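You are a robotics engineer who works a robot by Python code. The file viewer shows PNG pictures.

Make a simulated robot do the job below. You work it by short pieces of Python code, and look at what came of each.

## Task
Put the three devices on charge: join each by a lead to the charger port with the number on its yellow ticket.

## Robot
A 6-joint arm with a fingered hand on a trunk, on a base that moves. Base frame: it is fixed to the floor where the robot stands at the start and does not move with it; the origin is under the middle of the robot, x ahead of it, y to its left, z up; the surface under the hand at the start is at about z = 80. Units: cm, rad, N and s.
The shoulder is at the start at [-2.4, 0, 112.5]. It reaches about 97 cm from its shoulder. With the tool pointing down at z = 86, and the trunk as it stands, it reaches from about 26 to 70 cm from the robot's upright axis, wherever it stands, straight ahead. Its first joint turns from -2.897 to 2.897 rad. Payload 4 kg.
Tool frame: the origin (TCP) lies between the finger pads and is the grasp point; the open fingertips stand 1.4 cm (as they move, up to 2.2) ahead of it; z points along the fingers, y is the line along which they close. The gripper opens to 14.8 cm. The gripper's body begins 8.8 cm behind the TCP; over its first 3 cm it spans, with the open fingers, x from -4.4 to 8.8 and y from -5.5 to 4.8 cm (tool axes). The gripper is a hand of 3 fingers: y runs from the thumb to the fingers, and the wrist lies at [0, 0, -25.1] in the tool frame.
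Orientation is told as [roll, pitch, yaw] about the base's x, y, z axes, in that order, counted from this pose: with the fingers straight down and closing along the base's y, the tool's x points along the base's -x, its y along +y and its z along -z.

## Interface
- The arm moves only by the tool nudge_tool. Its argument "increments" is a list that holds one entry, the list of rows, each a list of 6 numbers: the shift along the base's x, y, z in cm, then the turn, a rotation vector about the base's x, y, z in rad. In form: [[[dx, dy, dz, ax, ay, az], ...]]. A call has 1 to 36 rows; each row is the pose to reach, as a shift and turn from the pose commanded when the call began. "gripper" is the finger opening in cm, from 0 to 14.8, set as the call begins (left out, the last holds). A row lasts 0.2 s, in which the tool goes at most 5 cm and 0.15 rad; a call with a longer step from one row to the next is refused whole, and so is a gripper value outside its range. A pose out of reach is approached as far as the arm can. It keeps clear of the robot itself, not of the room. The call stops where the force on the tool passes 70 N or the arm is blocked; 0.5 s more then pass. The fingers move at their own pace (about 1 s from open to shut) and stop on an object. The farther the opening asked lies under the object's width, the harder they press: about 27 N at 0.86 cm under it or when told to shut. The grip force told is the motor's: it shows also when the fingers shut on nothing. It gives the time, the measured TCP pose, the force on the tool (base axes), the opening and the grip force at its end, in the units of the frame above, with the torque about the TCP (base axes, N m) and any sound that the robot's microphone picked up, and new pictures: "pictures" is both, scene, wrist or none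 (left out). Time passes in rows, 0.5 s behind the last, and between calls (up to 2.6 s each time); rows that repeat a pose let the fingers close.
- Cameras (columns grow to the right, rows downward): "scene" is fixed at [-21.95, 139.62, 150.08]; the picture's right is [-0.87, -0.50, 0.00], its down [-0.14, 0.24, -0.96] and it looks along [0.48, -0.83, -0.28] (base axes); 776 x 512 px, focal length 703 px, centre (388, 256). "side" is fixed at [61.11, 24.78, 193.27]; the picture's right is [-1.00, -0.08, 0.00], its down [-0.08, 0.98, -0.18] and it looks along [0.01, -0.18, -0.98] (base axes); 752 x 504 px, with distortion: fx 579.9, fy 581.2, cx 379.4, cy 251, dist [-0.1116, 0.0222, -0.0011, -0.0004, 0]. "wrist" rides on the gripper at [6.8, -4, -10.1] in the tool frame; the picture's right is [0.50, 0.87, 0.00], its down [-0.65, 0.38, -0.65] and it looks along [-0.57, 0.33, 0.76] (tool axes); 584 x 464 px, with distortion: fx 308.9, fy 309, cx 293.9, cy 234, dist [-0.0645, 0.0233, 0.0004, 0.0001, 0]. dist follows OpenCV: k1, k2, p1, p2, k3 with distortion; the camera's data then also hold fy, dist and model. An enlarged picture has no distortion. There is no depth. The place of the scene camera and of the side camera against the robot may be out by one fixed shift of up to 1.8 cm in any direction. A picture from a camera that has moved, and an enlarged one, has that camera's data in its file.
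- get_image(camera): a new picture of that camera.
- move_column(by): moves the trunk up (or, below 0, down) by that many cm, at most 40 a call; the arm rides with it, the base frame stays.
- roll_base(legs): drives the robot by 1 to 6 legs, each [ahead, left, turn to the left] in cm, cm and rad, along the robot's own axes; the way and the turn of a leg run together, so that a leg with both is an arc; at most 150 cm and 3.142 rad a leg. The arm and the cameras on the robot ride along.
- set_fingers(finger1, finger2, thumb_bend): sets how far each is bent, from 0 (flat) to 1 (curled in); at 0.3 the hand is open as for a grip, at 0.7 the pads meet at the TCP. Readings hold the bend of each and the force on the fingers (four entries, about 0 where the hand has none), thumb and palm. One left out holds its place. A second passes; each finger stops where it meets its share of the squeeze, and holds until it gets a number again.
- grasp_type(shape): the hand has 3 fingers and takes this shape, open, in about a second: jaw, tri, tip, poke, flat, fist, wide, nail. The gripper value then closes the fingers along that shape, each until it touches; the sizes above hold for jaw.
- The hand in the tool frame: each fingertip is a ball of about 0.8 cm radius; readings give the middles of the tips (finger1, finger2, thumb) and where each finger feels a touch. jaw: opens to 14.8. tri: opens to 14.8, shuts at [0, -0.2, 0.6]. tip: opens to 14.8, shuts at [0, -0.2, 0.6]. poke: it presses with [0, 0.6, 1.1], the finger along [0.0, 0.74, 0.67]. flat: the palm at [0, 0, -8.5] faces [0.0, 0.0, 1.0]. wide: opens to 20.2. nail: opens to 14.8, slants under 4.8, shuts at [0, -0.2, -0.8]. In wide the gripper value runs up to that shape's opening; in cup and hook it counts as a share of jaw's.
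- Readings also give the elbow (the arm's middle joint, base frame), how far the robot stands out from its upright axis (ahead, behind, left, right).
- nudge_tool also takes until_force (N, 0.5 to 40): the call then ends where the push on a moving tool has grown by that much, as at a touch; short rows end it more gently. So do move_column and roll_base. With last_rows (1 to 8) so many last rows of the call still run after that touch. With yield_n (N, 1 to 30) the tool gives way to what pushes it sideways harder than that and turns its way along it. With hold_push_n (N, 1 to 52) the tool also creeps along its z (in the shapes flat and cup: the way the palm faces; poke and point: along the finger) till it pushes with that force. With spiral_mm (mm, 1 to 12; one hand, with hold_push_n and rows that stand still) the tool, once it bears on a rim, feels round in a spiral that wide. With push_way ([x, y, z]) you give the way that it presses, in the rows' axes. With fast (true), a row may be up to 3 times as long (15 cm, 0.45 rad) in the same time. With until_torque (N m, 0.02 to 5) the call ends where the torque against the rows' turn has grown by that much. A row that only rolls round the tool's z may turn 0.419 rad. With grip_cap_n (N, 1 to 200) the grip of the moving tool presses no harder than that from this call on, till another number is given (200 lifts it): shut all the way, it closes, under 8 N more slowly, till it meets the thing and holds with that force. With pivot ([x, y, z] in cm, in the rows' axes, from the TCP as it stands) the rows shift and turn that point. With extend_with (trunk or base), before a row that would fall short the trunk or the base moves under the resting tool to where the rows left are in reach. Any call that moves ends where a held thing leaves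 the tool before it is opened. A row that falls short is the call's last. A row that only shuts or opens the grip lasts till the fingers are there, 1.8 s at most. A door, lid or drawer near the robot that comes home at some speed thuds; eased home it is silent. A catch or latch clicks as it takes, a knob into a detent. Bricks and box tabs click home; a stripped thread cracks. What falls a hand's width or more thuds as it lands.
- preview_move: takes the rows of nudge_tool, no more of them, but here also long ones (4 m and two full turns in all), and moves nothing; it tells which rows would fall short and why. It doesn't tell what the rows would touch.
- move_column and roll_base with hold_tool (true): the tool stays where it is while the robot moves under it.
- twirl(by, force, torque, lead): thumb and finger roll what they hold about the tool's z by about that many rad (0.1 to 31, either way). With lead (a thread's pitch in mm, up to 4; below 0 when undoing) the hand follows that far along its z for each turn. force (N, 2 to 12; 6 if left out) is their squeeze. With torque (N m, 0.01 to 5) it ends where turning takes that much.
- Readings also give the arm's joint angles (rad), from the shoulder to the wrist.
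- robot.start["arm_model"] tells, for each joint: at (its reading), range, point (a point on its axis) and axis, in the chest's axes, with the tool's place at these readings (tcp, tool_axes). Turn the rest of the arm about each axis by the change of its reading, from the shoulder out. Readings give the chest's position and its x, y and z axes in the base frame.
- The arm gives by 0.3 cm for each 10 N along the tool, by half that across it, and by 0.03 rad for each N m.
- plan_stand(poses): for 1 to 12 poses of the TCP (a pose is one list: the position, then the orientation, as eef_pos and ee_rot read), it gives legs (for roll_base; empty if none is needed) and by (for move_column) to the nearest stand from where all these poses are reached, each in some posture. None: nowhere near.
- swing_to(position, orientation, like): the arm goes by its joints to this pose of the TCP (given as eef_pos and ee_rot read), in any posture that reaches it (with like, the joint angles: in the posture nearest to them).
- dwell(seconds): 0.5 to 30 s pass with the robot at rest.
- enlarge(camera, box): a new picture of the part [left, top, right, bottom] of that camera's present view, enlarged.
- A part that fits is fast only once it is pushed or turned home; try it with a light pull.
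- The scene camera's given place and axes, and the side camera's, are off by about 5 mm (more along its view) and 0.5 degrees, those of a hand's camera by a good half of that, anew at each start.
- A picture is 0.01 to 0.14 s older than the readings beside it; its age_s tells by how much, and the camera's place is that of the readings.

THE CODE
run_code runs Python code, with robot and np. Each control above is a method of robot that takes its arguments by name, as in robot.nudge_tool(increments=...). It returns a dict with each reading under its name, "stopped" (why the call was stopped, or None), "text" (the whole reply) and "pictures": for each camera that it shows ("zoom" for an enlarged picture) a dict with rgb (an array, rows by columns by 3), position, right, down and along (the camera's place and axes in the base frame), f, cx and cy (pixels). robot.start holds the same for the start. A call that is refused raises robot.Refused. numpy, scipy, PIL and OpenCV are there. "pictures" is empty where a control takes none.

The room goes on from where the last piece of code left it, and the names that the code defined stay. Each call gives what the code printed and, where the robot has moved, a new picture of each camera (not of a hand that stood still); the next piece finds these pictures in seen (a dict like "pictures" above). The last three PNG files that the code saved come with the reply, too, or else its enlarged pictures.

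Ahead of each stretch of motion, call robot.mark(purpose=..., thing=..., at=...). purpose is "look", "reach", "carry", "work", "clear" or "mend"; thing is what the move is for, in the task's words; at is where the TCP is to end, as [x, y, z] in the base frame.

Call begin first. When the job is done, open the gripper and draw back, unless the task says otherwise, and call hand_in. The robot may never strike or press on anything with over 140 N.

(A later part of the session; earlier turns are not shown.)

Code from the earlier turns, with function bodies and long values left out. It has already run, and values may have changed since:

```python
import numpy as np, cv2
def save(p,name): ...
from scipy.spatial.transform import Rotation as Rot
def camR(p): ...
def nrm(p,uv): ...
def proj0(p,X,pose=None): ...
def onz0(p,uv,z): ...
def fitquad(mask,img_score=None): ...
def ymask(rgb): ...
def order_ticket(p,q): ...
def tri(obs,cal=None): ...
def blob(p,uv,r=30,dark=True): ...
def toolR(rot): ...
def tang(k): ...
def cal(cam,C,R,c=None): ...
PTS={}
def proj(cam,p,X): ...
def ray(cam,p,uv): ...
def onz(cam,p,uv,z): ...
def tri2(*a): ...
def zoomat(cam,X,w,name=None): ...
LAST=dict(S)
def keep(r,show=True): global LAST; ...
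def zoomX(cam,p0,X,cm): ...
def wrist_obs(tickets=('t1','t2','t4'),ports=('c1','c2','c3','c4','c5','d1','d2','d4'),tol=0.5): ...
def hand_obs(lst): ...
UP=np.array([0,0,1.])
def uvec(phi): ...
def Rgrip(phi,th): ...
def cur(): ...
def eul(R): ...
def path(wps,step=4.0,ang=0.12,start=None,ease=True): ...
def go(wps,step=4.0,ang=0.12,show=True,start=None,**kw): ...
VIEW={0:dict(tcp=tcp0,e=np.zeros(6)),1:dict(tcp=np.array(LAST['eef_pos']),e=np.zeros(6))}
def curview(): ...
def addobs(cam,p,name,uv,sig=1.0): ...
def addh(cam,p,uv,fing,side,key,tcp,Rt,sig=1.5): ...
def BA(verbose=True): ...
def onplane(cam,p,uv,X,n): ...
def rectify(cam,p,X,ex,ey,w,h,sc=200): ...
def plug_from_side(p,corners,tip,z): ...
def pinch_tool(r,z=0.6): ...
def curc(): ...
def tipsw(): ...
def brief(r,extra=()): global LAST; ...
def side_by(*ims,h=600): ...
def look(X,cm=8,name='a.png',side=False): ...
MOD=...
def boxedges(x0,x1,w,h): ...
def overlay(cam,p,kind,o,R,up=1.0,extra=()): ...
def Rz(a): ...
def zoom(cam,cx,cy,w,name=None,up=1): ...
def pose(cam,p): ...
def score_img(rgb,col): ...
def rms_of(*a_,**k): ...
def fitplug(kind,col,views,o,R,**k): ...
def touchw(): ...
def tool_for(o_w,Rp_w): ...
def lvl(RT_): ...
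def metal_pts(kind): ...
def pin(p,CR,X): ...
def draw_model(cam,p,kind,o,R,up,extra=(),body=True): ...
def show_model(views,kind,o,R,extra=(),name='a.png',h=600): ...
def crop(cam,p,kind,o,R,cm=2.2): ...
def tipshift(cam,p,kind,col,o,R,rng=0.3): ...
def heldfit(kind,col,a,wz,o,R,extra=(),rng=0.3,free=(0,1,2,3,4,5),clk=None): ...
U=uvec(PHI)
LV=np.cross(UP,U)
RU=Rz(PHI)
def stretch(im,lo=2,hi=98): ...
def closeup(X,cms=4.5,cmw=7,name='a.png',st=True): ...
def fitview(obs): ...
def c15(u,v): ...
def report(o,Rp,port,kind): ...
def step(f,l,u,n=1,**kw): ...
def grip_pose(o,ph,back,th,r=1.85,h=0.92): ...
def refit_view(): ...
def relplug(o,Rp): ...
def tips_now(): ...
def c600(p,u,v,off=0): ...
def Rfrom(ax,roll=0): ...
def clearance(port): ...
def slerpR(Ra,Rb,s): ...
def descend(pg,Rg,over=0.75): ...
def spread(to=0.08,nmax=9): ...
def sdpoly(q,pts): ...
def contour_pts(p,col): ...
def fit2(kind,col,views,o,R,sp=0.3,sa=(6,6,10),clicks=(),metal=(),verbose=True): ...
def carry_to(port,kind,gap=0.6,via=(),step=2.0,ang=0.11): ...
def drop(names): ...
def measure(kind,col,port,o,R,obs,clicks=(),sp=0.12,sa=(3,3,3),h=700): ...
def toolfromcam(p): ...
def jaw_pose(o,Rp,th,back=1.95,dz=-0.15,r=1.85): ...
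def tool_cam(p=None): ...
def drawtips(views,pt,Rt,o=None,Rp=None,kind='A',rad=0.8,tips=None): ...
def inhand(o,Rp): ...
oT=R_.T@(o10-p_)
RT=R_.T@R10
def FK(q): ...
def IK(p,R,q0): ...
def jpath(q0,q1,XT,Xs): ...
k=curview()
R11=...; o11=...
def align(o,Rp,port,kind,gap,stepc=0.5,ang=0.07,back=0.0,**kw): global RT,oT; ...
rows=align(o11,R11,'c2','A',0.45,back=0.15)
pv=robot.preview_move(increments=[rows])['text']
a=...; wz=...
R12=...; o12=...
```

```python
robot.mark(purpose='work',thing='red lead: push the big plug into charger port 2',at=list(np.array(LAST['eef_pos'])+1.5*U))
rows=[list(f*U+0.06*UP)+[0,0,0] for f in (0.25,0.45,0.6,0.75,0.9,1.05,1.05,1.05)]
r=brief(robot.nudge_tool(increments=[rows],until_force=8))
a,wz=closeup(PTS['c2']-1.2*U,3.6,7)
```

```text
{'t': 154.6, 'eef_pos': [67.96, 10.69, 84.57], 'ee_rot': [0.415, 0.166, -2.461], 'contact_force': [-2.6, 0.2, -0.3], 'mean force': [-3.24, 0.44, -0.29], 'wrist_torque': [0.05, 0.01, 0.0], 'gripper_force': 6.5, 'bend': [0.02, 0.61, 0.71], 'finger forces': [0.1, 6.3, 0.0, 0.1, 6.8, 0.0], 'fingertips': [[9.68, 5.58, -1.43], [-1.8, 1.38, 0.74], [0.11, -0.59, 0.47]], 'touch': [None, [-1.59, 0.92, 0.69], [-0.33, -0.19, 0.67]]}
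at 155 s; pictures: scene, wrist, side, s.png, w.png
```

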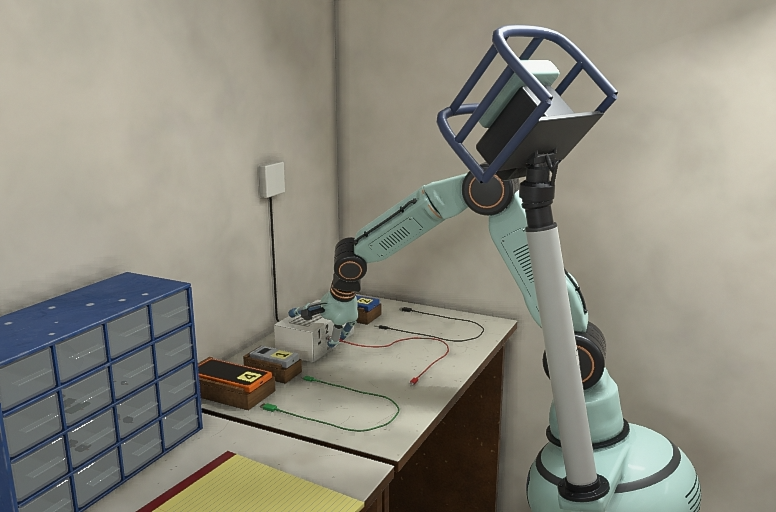

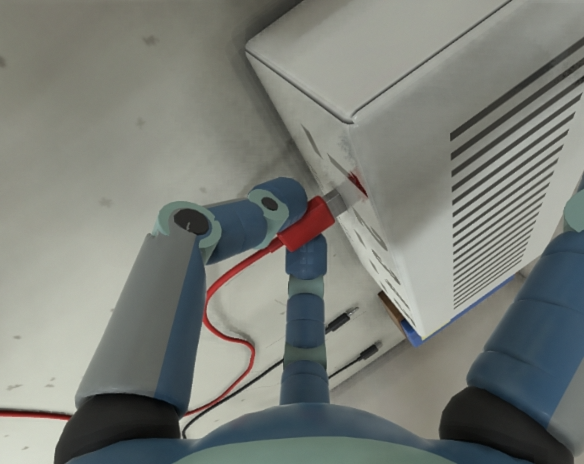

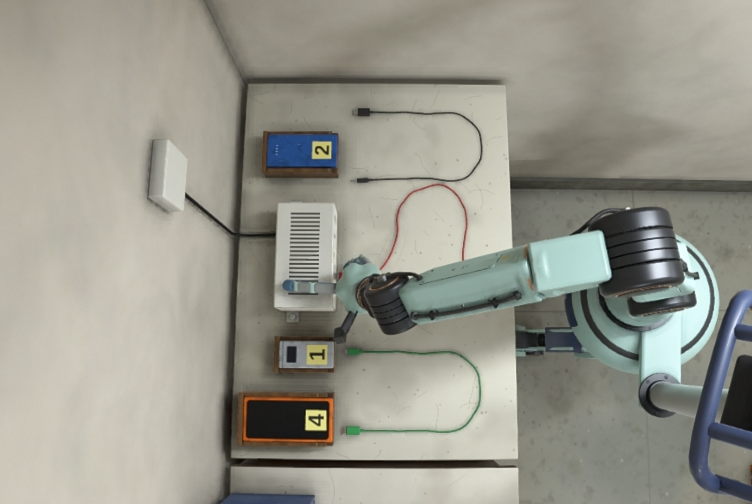

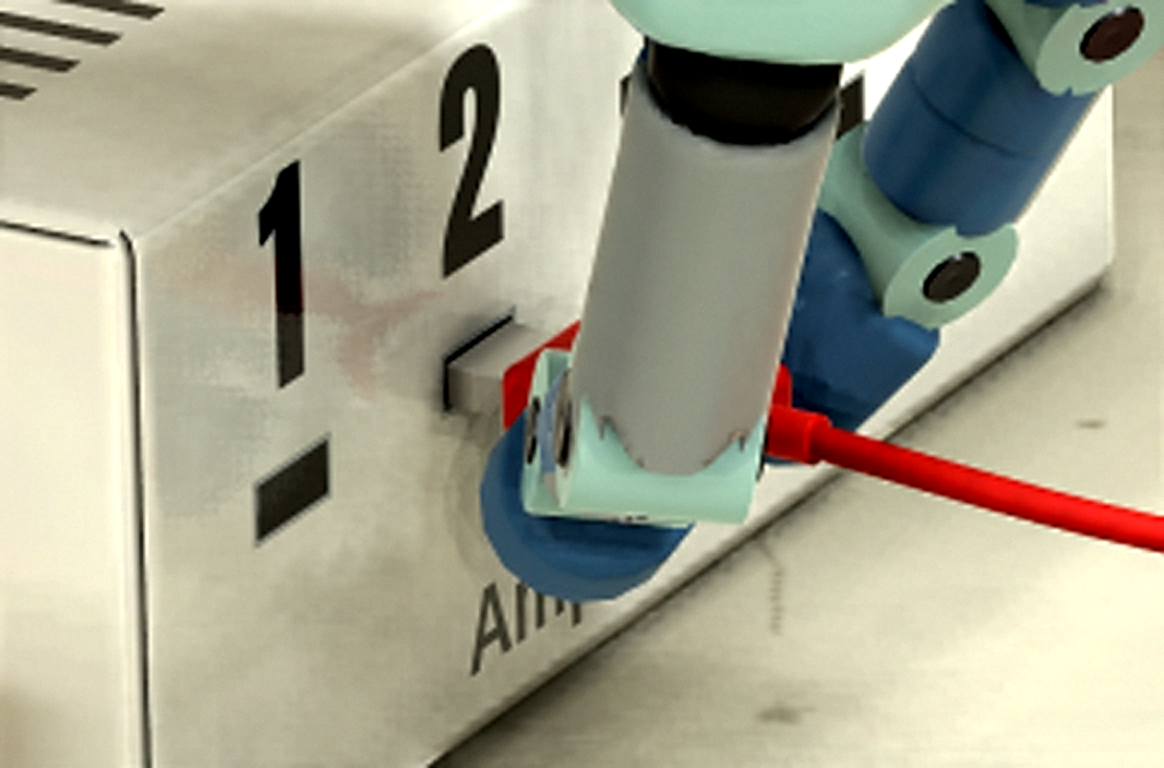

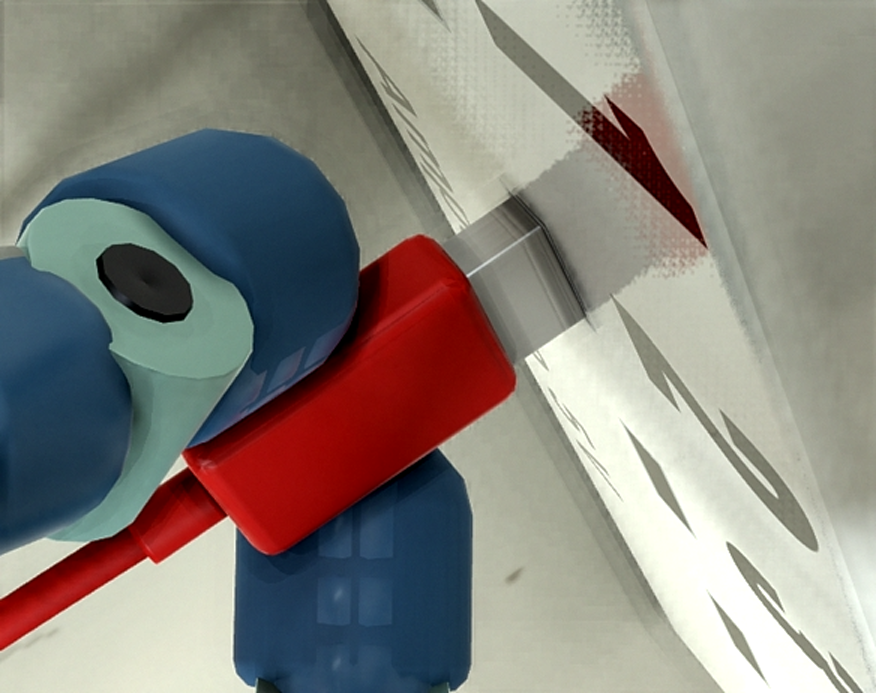

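```python
rows=[list(f*U)+[0,0,0] for f in (0.1,0.2,0.3,0.4,0.4,0.4)]
r=brief(robot.nudge_tool(increments=[rows],until_force=8))
a,wz=closeup(PTS['c2']-1.2*U,3.6,7)
```

```text
{'t': 156.0, 'eef_pos': [68.4, 10.82, 84.71], 'ee_rot': [0.411, 0.164, -2.465], 'contact_force': [-6.4, -0.1, 0.6], 'mean force': [-5.62, 0.52, -0.4], 'wrist_torque': [0.0, 0.0, -0.04], 'gripper_force': 6.4, 'bend': [0.02, 0.61, 0.7], 'finger forces': [0.0, 6.7, 0.0, 0.1, 6.8, 0.0], 'fingertips': [[9.68, 5.58, -1.43], [-1.92, 1.18, 0.82], [0.02, -0.71, 0.5]], 'touch': [None, [-1.57, 0.89, 0.7], [-0.44, -0.33, 0.65]]}
at 156 s; pictures: scene, wrist, side, s.png, w.png
```

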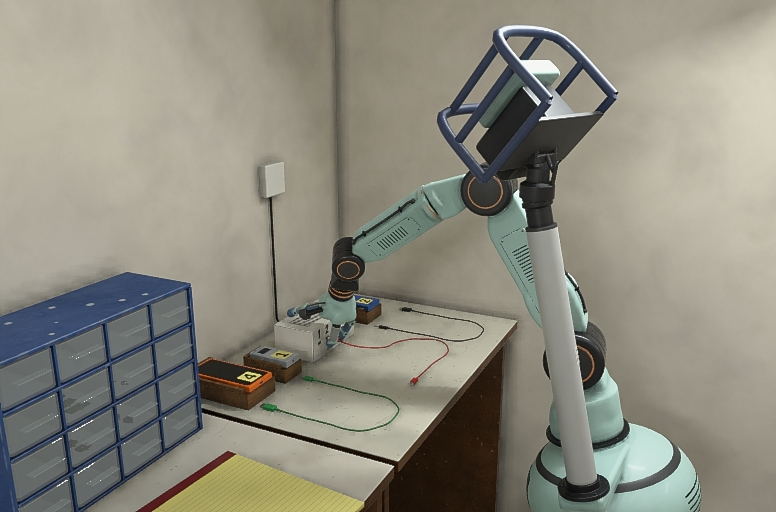

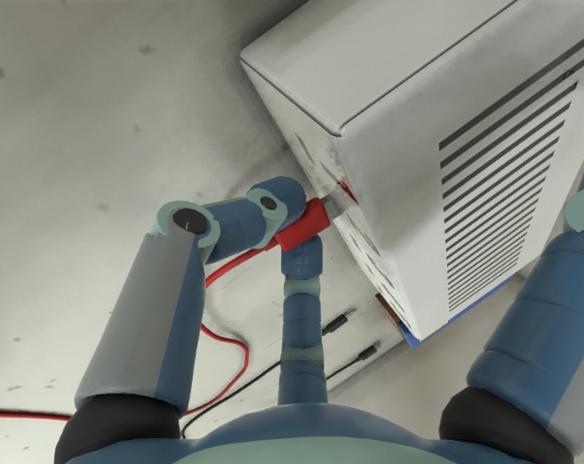

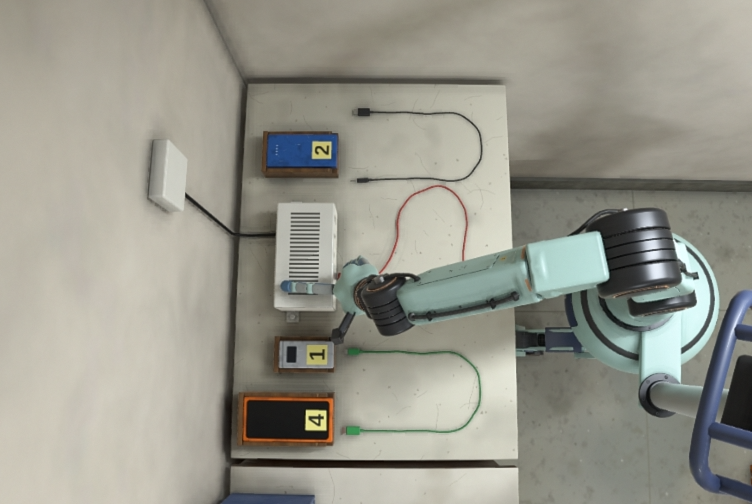

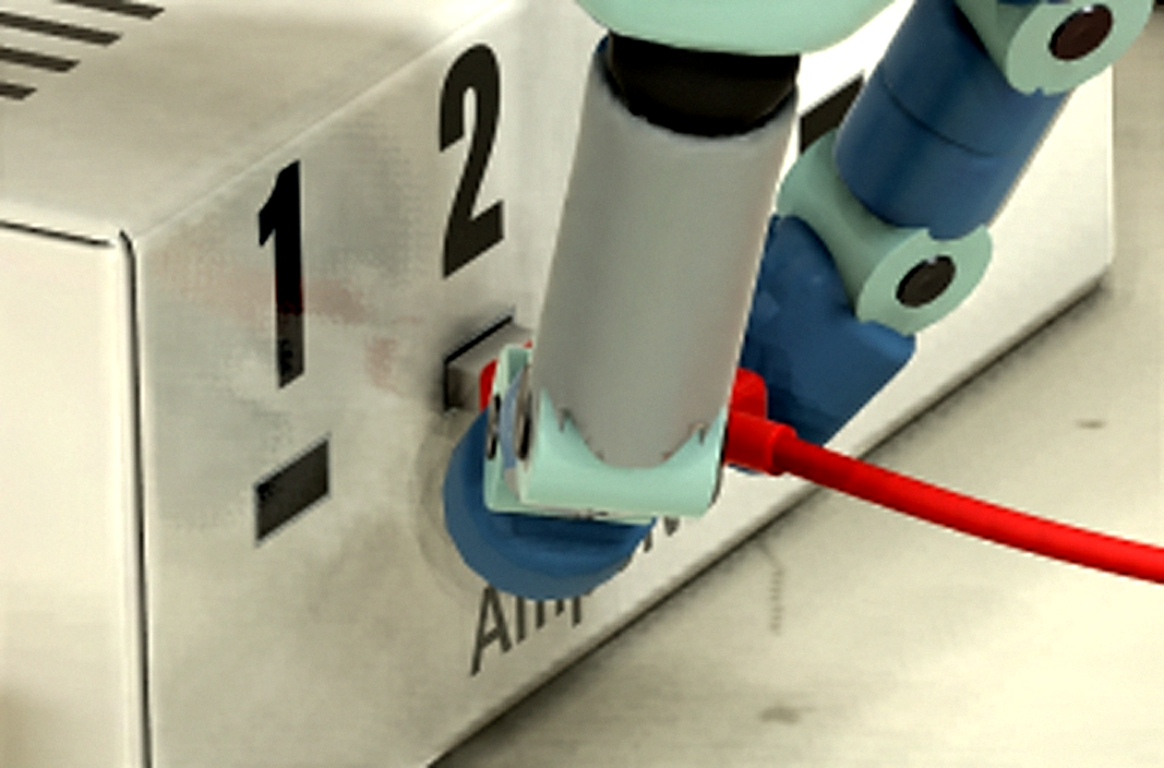

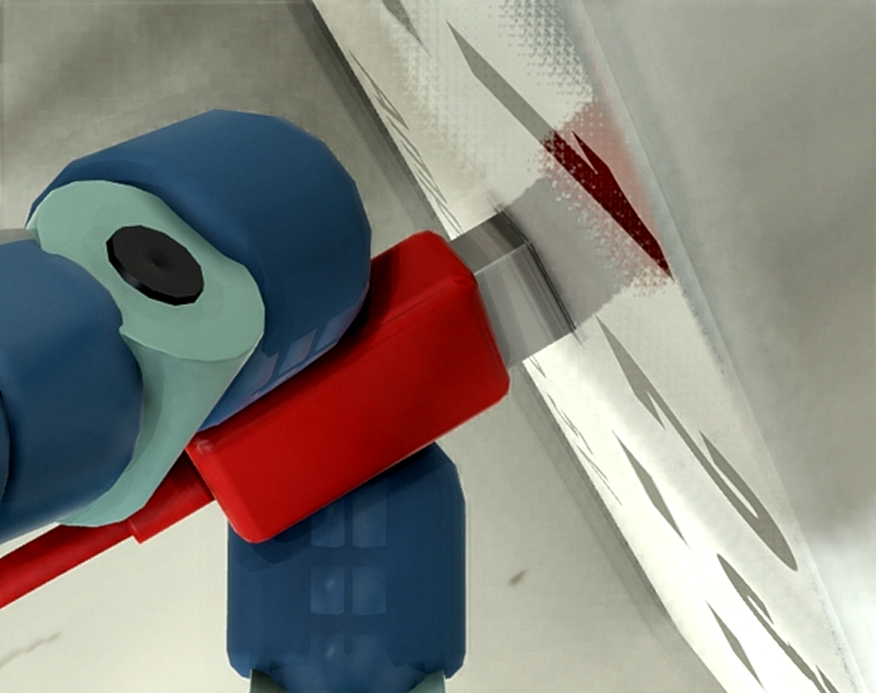

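```python
o13,R13=measure('A','red','c2',PTS['c2']-0.55*U+0.1*LV,RU@Rz(-0.12),[(wz,PTS['c3'],c15(650,488))],clicks=[('scene',a,(-3.3,0,0),c15(782,450))],sa=(4,4,4),sp=0.2)
inhand(o13,R13)
```

```text
view e [ 0.185  0.009  0.041 -0.    -0.     0.   ] res [ 0.004 -0.002]
plug o [69.4    9.707 84.171] rpy [ 0.5 -0.3 -4. ] sd [0.03 0.09 0.07] [2.4 1.6 1.6] n,rms [(53, 0.006)] clk [ 0. -0.]
tip rel. port (ahead,left,up) [ 0.33  -0.075  0.002] angles rel [ 0.5 -0.3 -8.2]
tips [[8.64, 3.87, 5.51], [-1.46, -1.22, -0.07], [-1.26, 1.49, -0.23]]
touch [[-1.41, -0.76, -0.02], [-1.32, 0.88, -0.29]]
hand rel [-16.5 -19.4  13.7]
at 156 s; pictures: a.png
```

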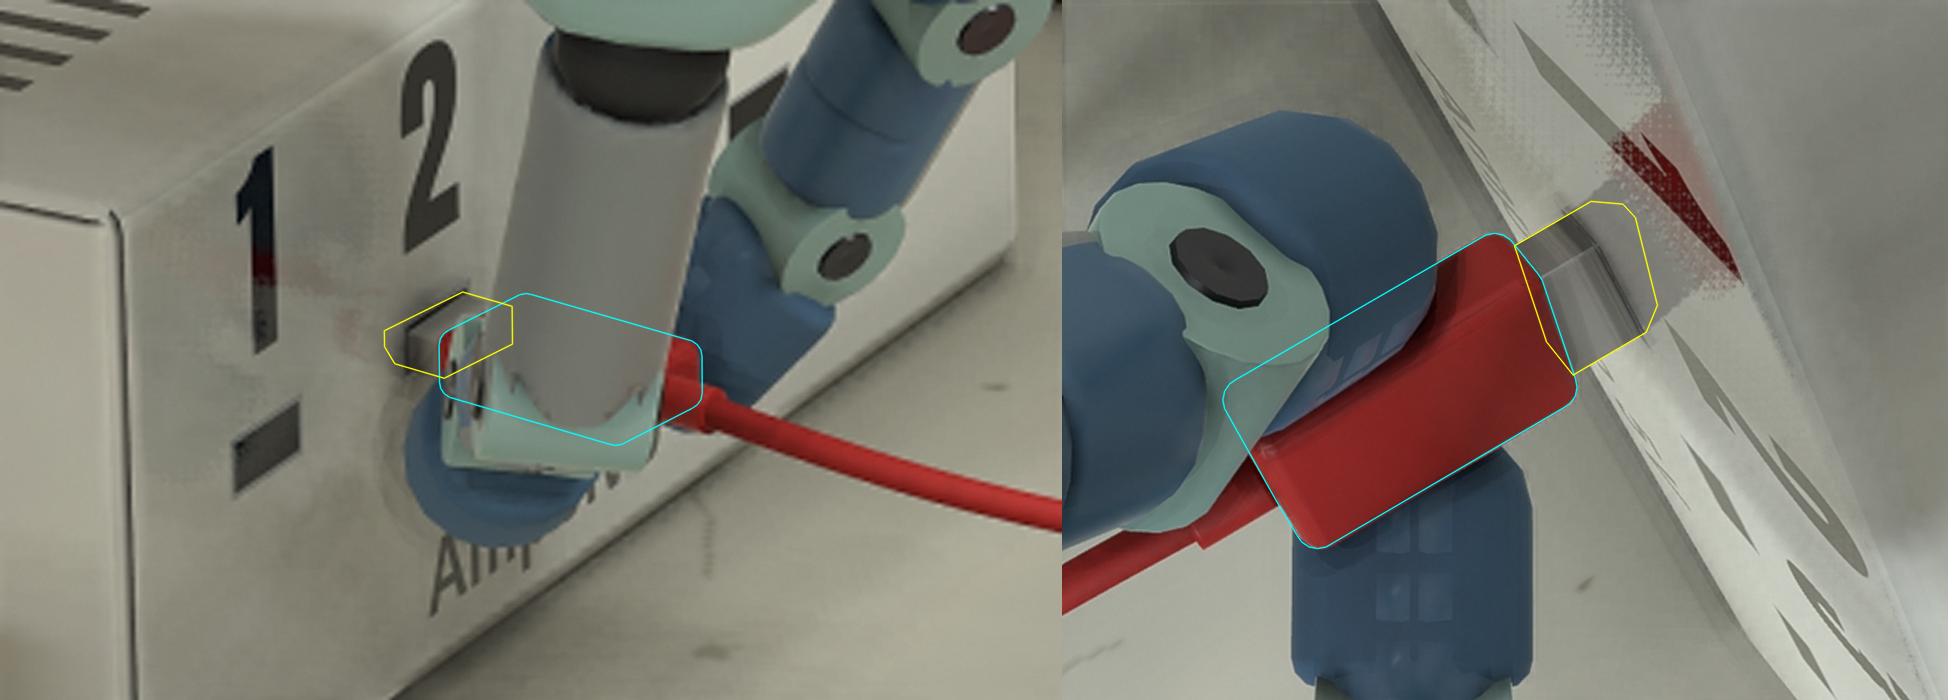

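```python
rows=[list(f*U+l*LV)+[0,0,0] for f,l in ((0.08,-0.12),(0.2,-0.24),(0.35,-0.3),(0.5,-0.34),(0.5,-0.34),(0.5,-0.34))]
r=brief(robot.nudge_tool(increments=[rows],until_force=10))
a,wz=closeup(PTS['c2']-1.2*U,3.6,7)
```

```text
{'t': 157.4, 'eef_pos': [68.9, 10.55, 84.44], 'ee_rot': [0.411, 0.164, -2.463], 'contact_force': [-6.2, 2.0, -0.3], 'mean force': [-6.15, 1.68, -0.24], 'wrist_torque': [0.02, 0.03, -0.02], 'gripper_force': 6.2, 'bend': [0.02, 0.62, 0.7], 'finger forces': [0.0, 5.1, 0.0, 0.0, 7.0, 0.0], 'fingertips': [[9.68, 5.58, -1.43], [-1.84, 1.14, 0.82], [0.02, -0.71, 0.5]], 'touch': [None, [-1.49, 0.9, 0.71], [-0.31, -0.34, 0.63]]}
at 157 s; pictures: scene, wrist, side, s.png, w.png
```

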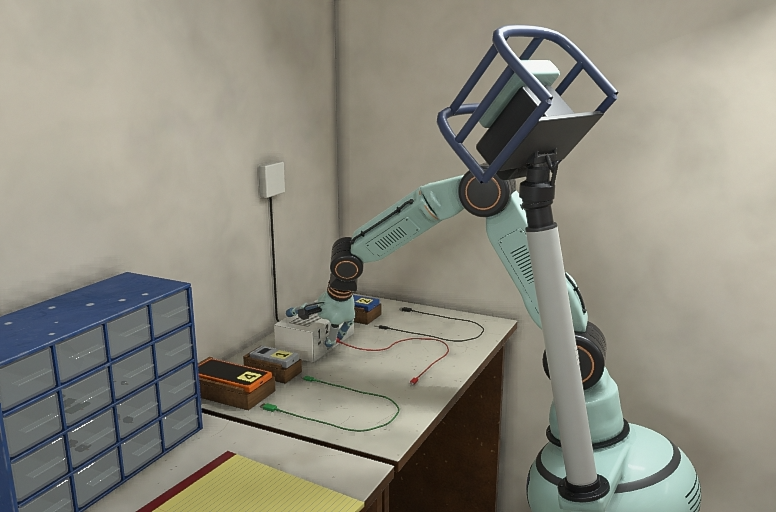

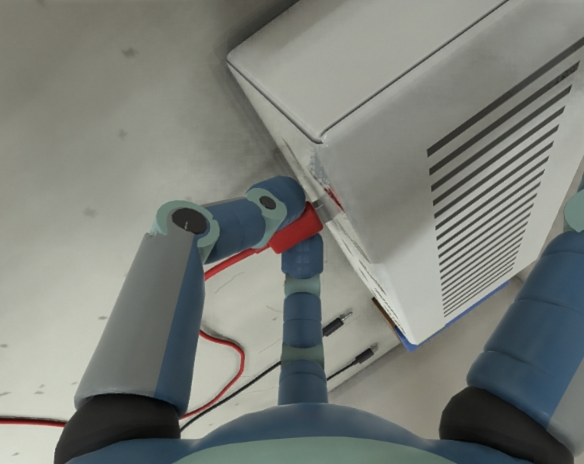

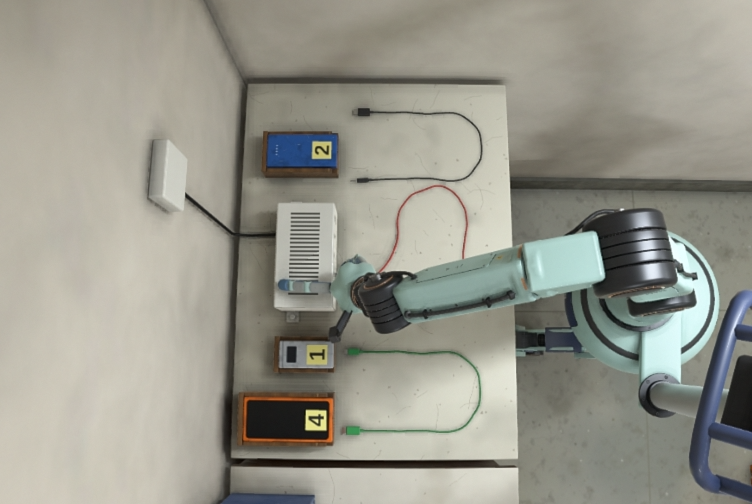

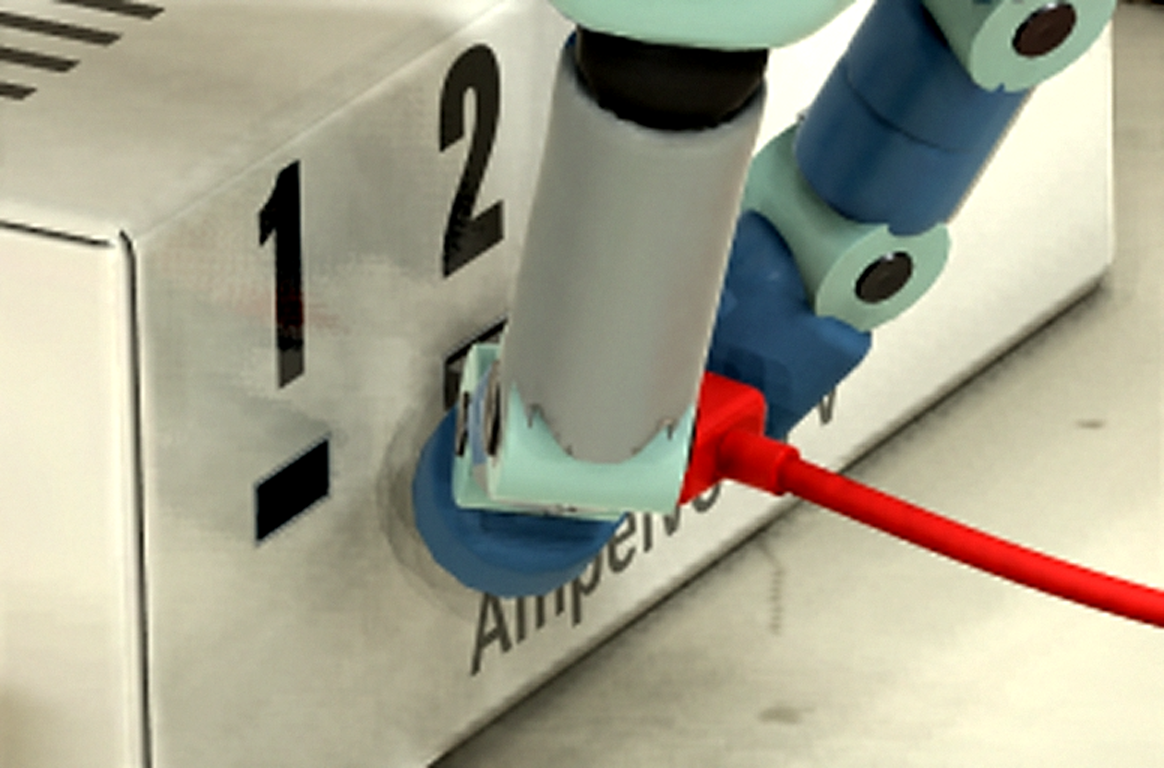

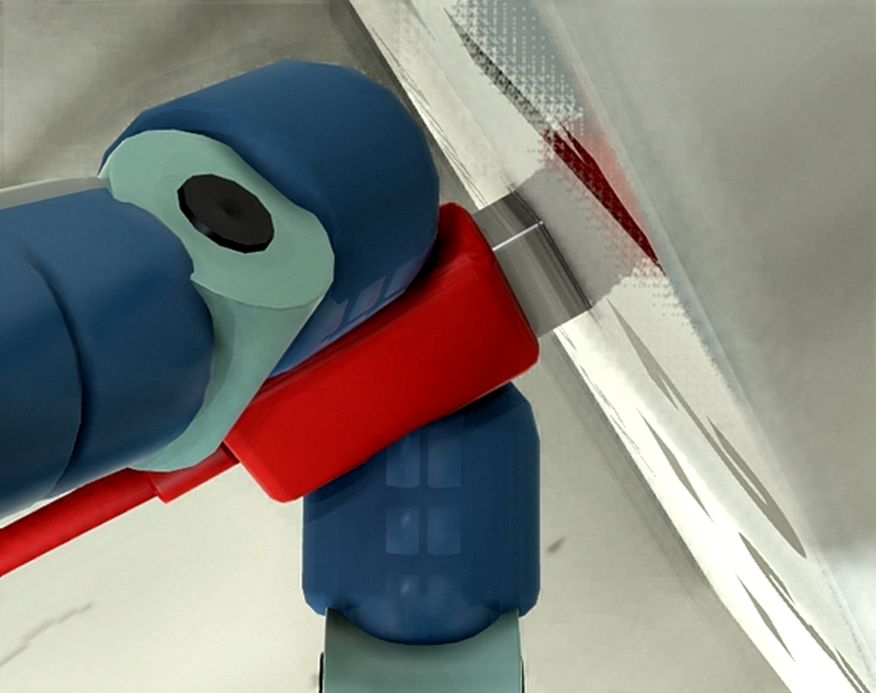

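```python
robot.mark(purpose='work',thing='red lead: press the big plug home in port 2 from behind',at=list(PTS['c2']-2.9*U+[0,0,0.5]))
r=brief(robot.nudge_tool(increments=[[list(-0.2*U+0.05*LV)+[0,0,0],list(-0.35*U+0.1*LV)+[0,0,0]]],grip_cap_n=20))
r=brief(robot.set_fingers(finger2=0.585,thumb_bend=0.6))
a,wz=closeup(PTS['c2']-1.7*U,3.6,8)
```

```text
{'t': 158.2, 'eef_pos': [68.74, 10.49, 84.55], 'ee_rot': [0.413, 0.166, -2.46], 'contact_force': [-1.0, 1.9, 0.0], 'wrist_torque': [0.05, 0.02, 0.02], 'gripper_force': 6.0, 'bend': [0.02, 0.62, 0.69], 'finger forces': [0.0, 5.2, 0.1, 0.1, 6.8, 0.1], 'fingertips': [[9.68, 5.58, -1.43], [-1.74, 1.3, 0.74], [0.02, -0.71, 0.5]], 'touch': [None, [-1.46, 0.84, 0.67], [-0.38, -0.3, 0.53]]}
{'t': 159.1, 'eef_pos': [68.7, 10.42, 84.49], 'ee_rot': [0.413, 0.164, -2.46], 'contact_force': [0.3, -0.2, -0.7], 'mean force': [-0.41, 0.15, -0.1], 'wrist_torque': [-0.02, 0.0, 0.0], 'gripper_force': 0.1, 'bend': [0.02, 0.58, 0.6], 'finger forces': [0.0, 0.0, 0.0, 0.1, 0.0, 0.0], 'fingertips': [[9.68, 5.58, -1.43], [-2.54, 1.58, 0.61], [-0.03, -2.64, 0.5]]}
at 159 s; pictures: scene, wrist, side, s.png, w.png
```

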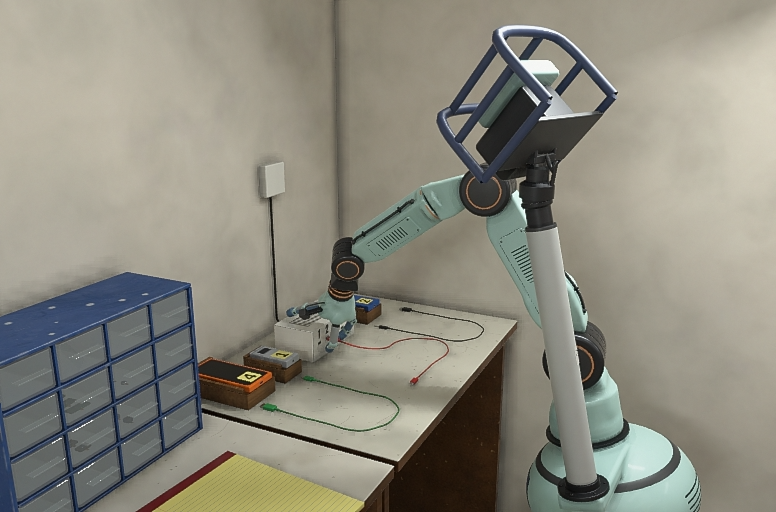

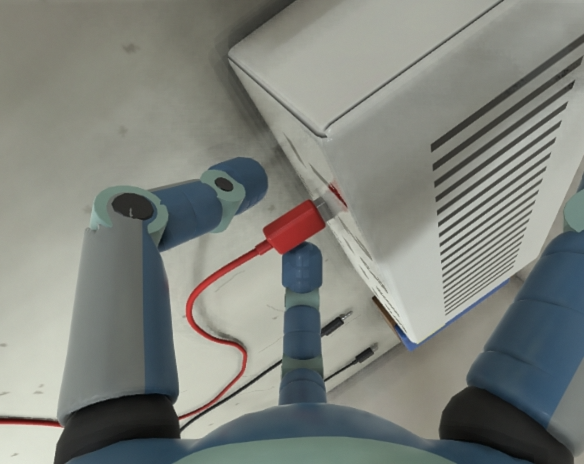

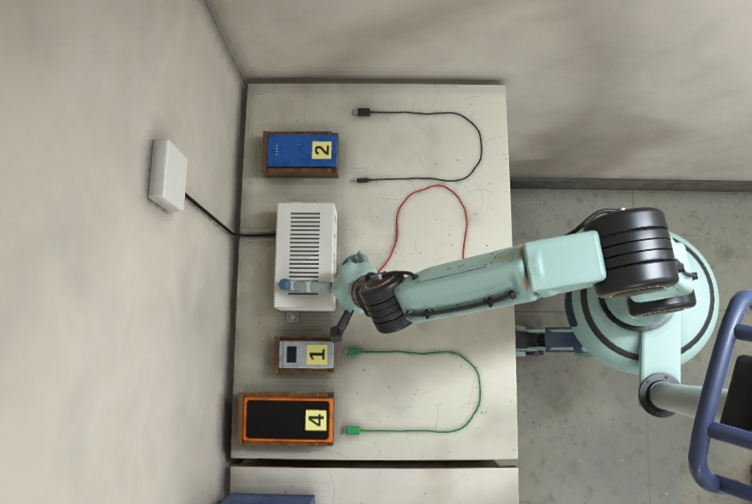

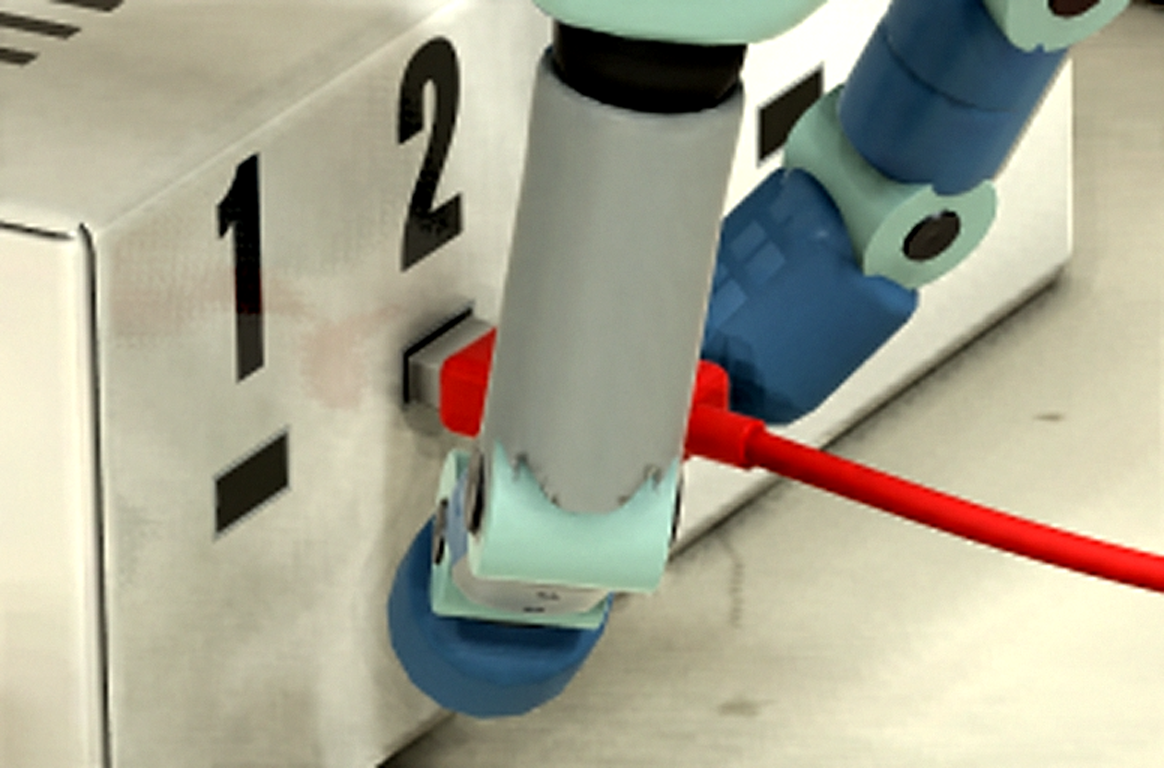

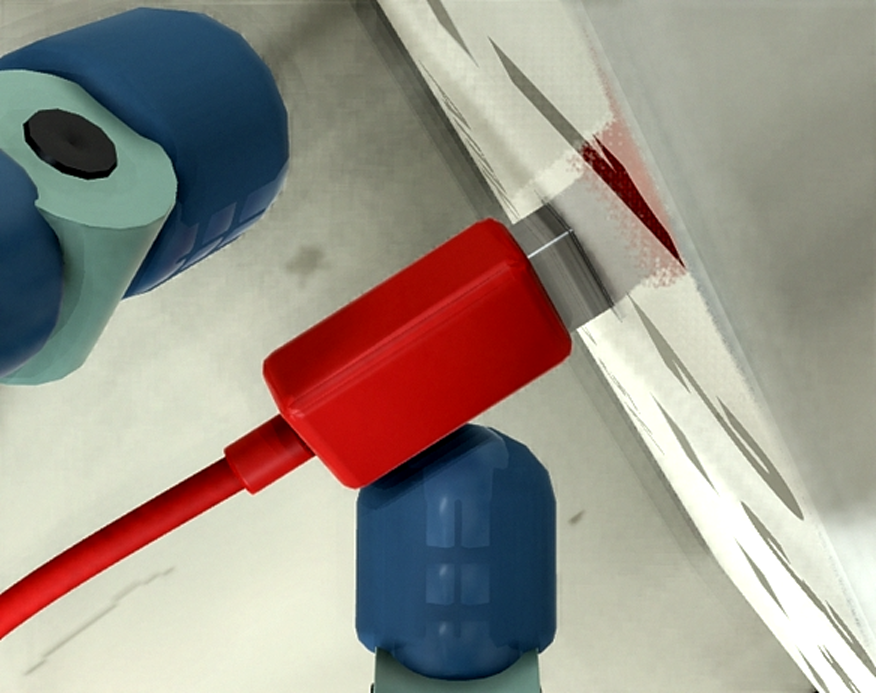

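```python
o14,R14=measure('A','red','c2',PTS['c2']-0.47*U,RU@Rz(-0.06),[(wz,PTS['c3'],c15(680,438))],clicks=[('scene',a,(-3.3,0,0),c15(752,443)),('wrist',wz,(-3.3,0,0),c15(237,472))],sa=(4,4,4),sp=0.2)
TP=np.radians(30)
def push_pose(o,Rp,kind,th=TP,gap=0.3,r=1.3,dz=0.1):
    R=RU@Rgrip(0,th); t=o+Rp@np.array([-MOD[kind]['L'],0,0])-(0.72+gap)*U+dz*UP
    return t-R@pinch_tool(r,0.6),R
pp,Rpp=push_pose(o14,R14,'A')
p_,R_=tool_cam()
rows=path([(pp,Rpp)],step=0.7,ang=0.08,start=(p_,R_))
for row in rows:
    R=Rot.from_rotvec(row[3:]).as_matrix()@R_; t=p_+row[:3]+np.array(LAST['fingertips'])@R.T
    print(np.round((t[1:]-o14)@R14,1).tolist(), np.round((t[0]-PTS['c2'])@RU,1))
print(IK(pp,Rpp,LAST['joint angles']))
```

```text
view e [ 0.155  0.018  0.013 -0.    -0.     0.   ] res [ 0.003 -0.002]
plug o [69.54   9.587 84.189] rpy [ 0.2 -3.2  1.6] sd [0.01 0.04 0.03] [1.9 1.  1.1] n,rms [(11, 0.04), (133, 0.01)] clk [ 0.03 -0.04  0.01 -0.03]
tip rel. port (ahead,left,up) [ 0.468 -0.117  0.067] angles rel [ 0.2 -3.2 -2.7]
[[-1.8, -2.0, 0.2], [-2.1, 2.8, -0.9]] [8.6 2.1 5.7]
[[-2.2, -2.2, 0.1], [-2.5, 2.7, -0.8]] [8.1 1.8 6.1]
[[-2.7, -2.3, 0.0], [-2.9, 2.6, -0.6]] [7.4 1.4 6.5]
[[-3.2, -2.5, -0.1], [-3.4, 2.4, -0.4]] [6.6 1.  6.9]
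[[-3.7, -2.6, -0.1], [-3.9, 2.3, -0.3]] [5.9 0.5 7.3]
[[-4.0, -2.7, -0.2], [-4.2, 2.2, -0.1]] [5.4 0.2 7.5]
[[-4.2, -2.7, -0.2], [-4.4, 2.2, -0.1]] [5.2 0.1 7.6]
[-0.039  0.066  0.     2.01   0.04   0.315  0.97 ]
at 159 s; pictures: a.png
```

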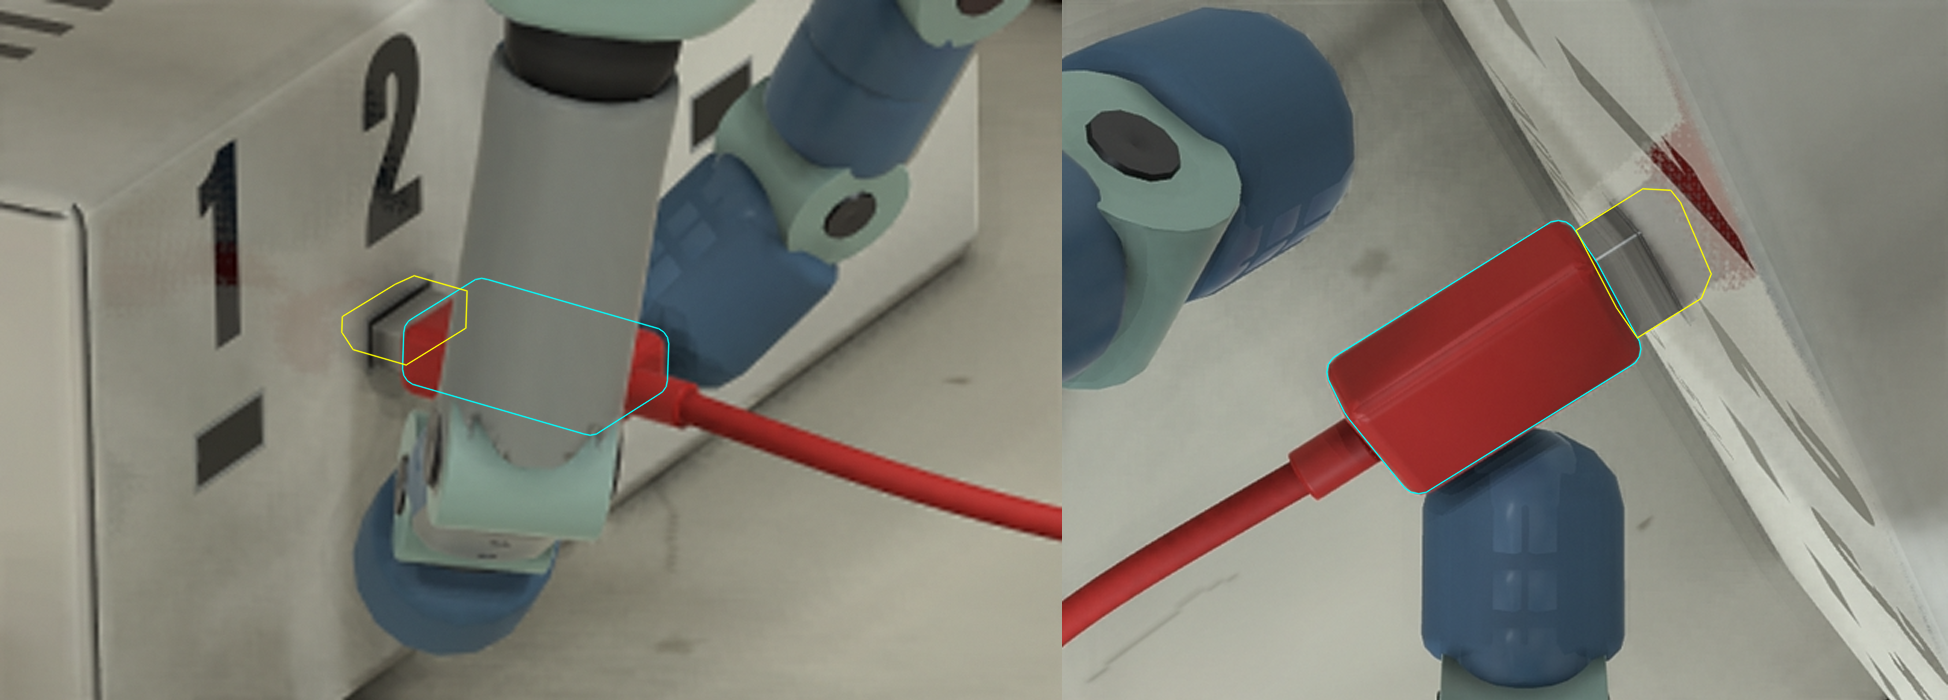

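```python
pp,Rpp=push_pose(PTS['c2']-0.45*U+0.03*LV,RU,'A',dz=0.05)
rows=path([(pp,Rpp)],step=0.8,ang=0.09,start=(p_,R_))
r=brief(robot.nudge_tool(increments=[rows],grip_cap_n=200),('joint angles',))
r=brief(robot.set_fingers(finger2=0.672,thumb_bend=0.672))
a,wz=closeup(PTS['c2']-2.2*U,3.6,8)
```

```text
{'t': 160.6, 'eef_pos': [66.02, 9.41, 84.98], 'ee_rot': [0.281, 0.445, -2.478], 'contact_force': [-0.1, -0.1, -0.4], 'wrist_torque': [-0.04, 0.03, -0.01], 'gripper_force': 0.1, 'bend': [0.02, 0.58, 0.6], 'finger forces': [0.0, 0.1, 0.0, 0.0, 0.0, 0.0], 'fingertips': [[9.68, 5.58, -1.43], [-2.59, 1.57, 0.61], [0.05, -2.58, 0.56]], 'joint angles': [-0.042, 0.066, 0.0, 2.007, 0.033, 0.318, 0.979]}
{'t': 161.5, 'eef_pos': [66.02, 9.42, 84.98], 'ee_rot': [0.279, 0.445, -2.479], 'contact_force': [0.1, -0.1, 0.7], 'mean force': [0.05, 0.05, 0.16], 'wrist_torque': [-0.03, 0.0, 0.02], 'gripper_force': 0.0, 'bend': [0.02, 0.66, 0.67], 'finger forces': [0.0, 0.1, 0.1, 0.0, 0.0, 0.1], 'fingertips': [[9.68, 5.58, -1.43], [-1.28, 0.68, 0.64], [0.05, -1.45, 0.52]]}
at 162 s; pictures: scene, wrist, side, s.png, w.png
```

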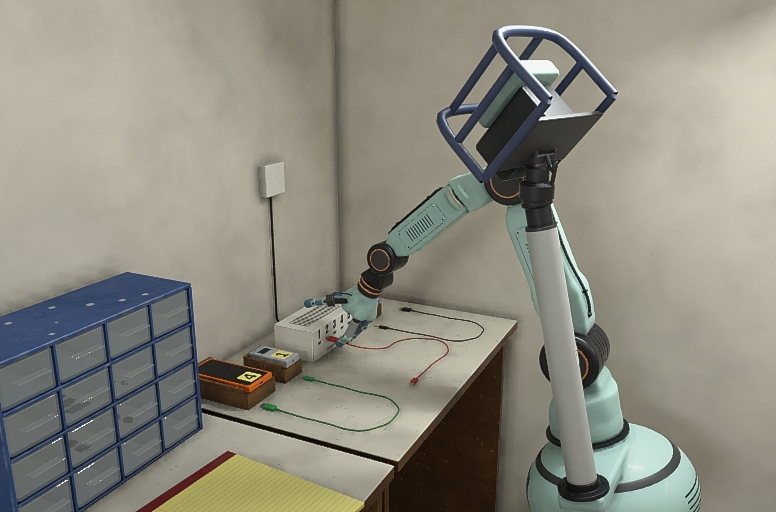

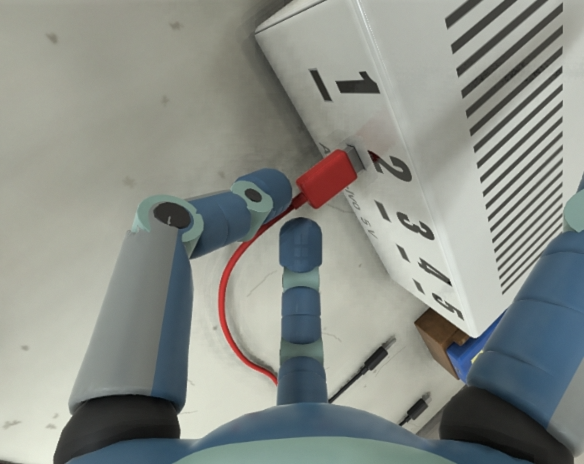

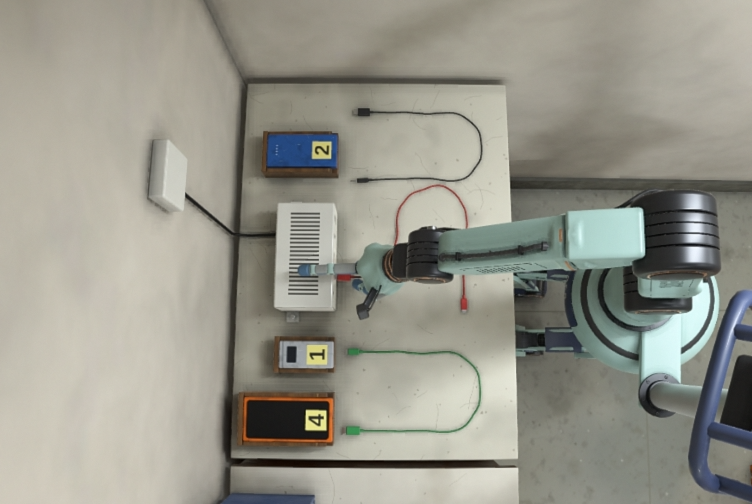

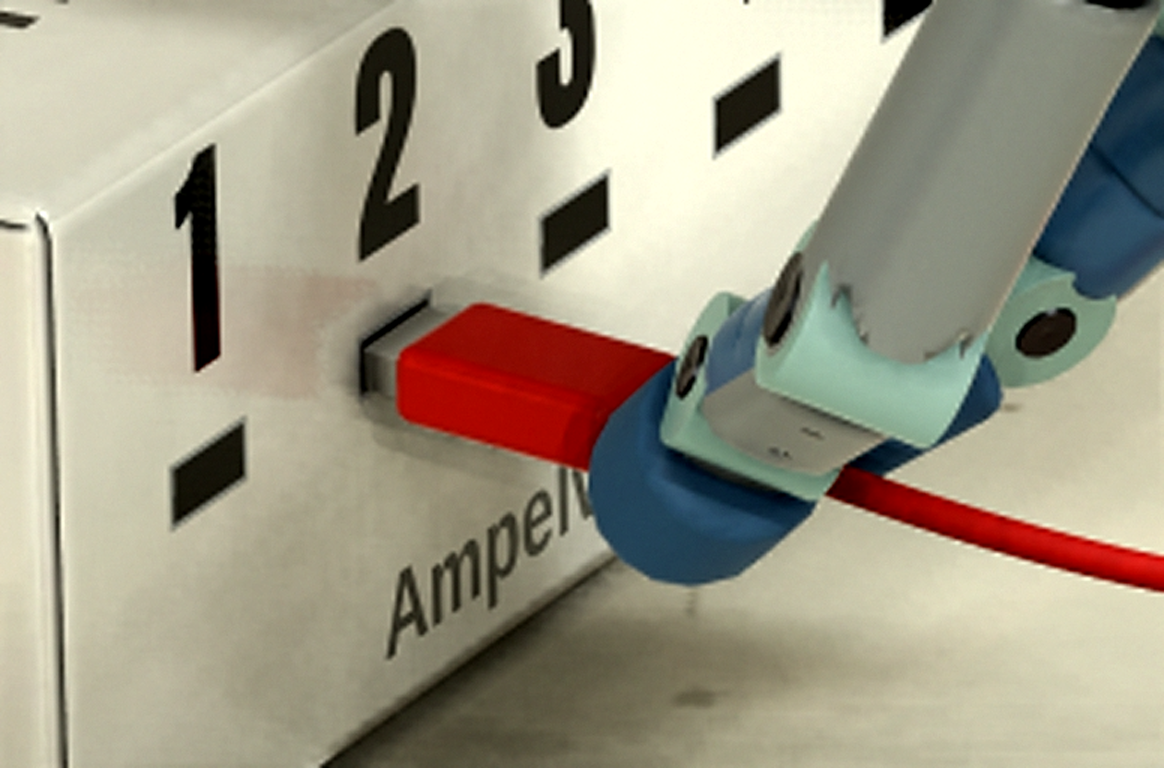

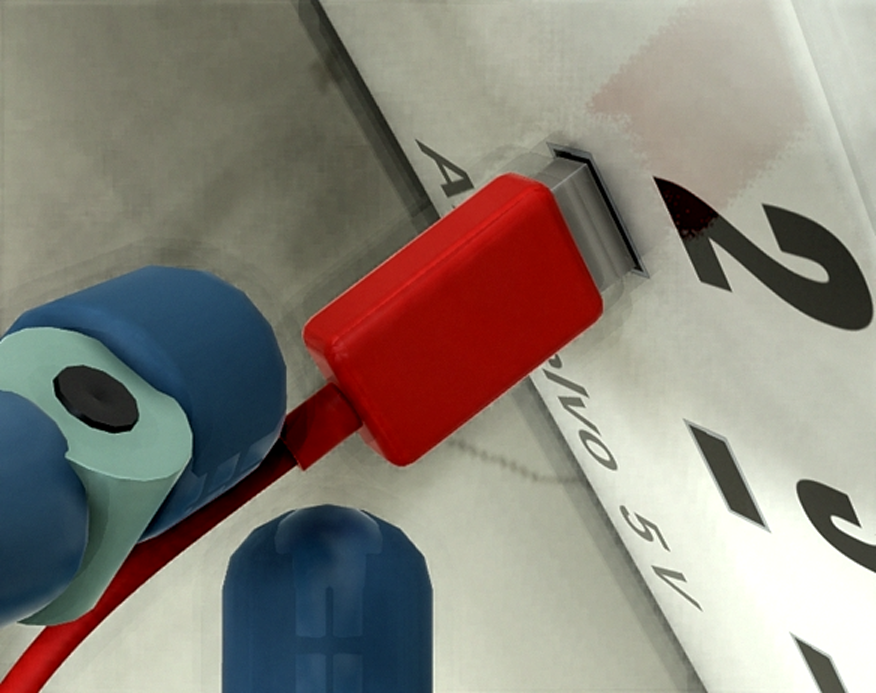

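```python
o15,R15=measure('A','red','c2',PTS['c2']-0.47*U,RU,[(wz,PTS['c3'],c15(727,474)),(wz,PTS['c2'],c15(598.5,210))],clicks=[('wrist',wz,(-3.3,0,0),c15(291,446))],sa=(4,4,4),sp=0.2)
inhand(o15,R15)
for nm,us,uw in (('th',(690,484),(172,380)),):
    P,e=tri2(('scene',a,c15(*us)),('wrist',wz,c15(*uw))); print(nm,(P-o15)@R15,e)
```

```text
view e [ 0.086  0.037  0.051 -0.    -0.     0.   ] res [ 0.002  0.002  0.    -0.003]
plug o [69.547  9.66  84.116] rpy [-0.2 -2.6  2. ] sd [0.01 0.01 0.01] [1.6 0.6 0.5] n,rms [(134, 0.006), (169, 0.011)] clk [-0.02  0.  ]
tip rel. port (ahead,left,up) [ 0.481 -0.039 -0.017] angles rel [-0.2 -2.6 -2.3]
tips [[5.97, 0.33, 7.51], [-3.65, -1.26, 0.2], [-3.73, 1.25, 0.36]]
hand rel [  0.3 -27.2   2.2]
th [-3.875  1.294  0.102] [array([-0.9,  0.2]), array([-0.3,  1. ])]
at 162 s; pictures: a.png
```

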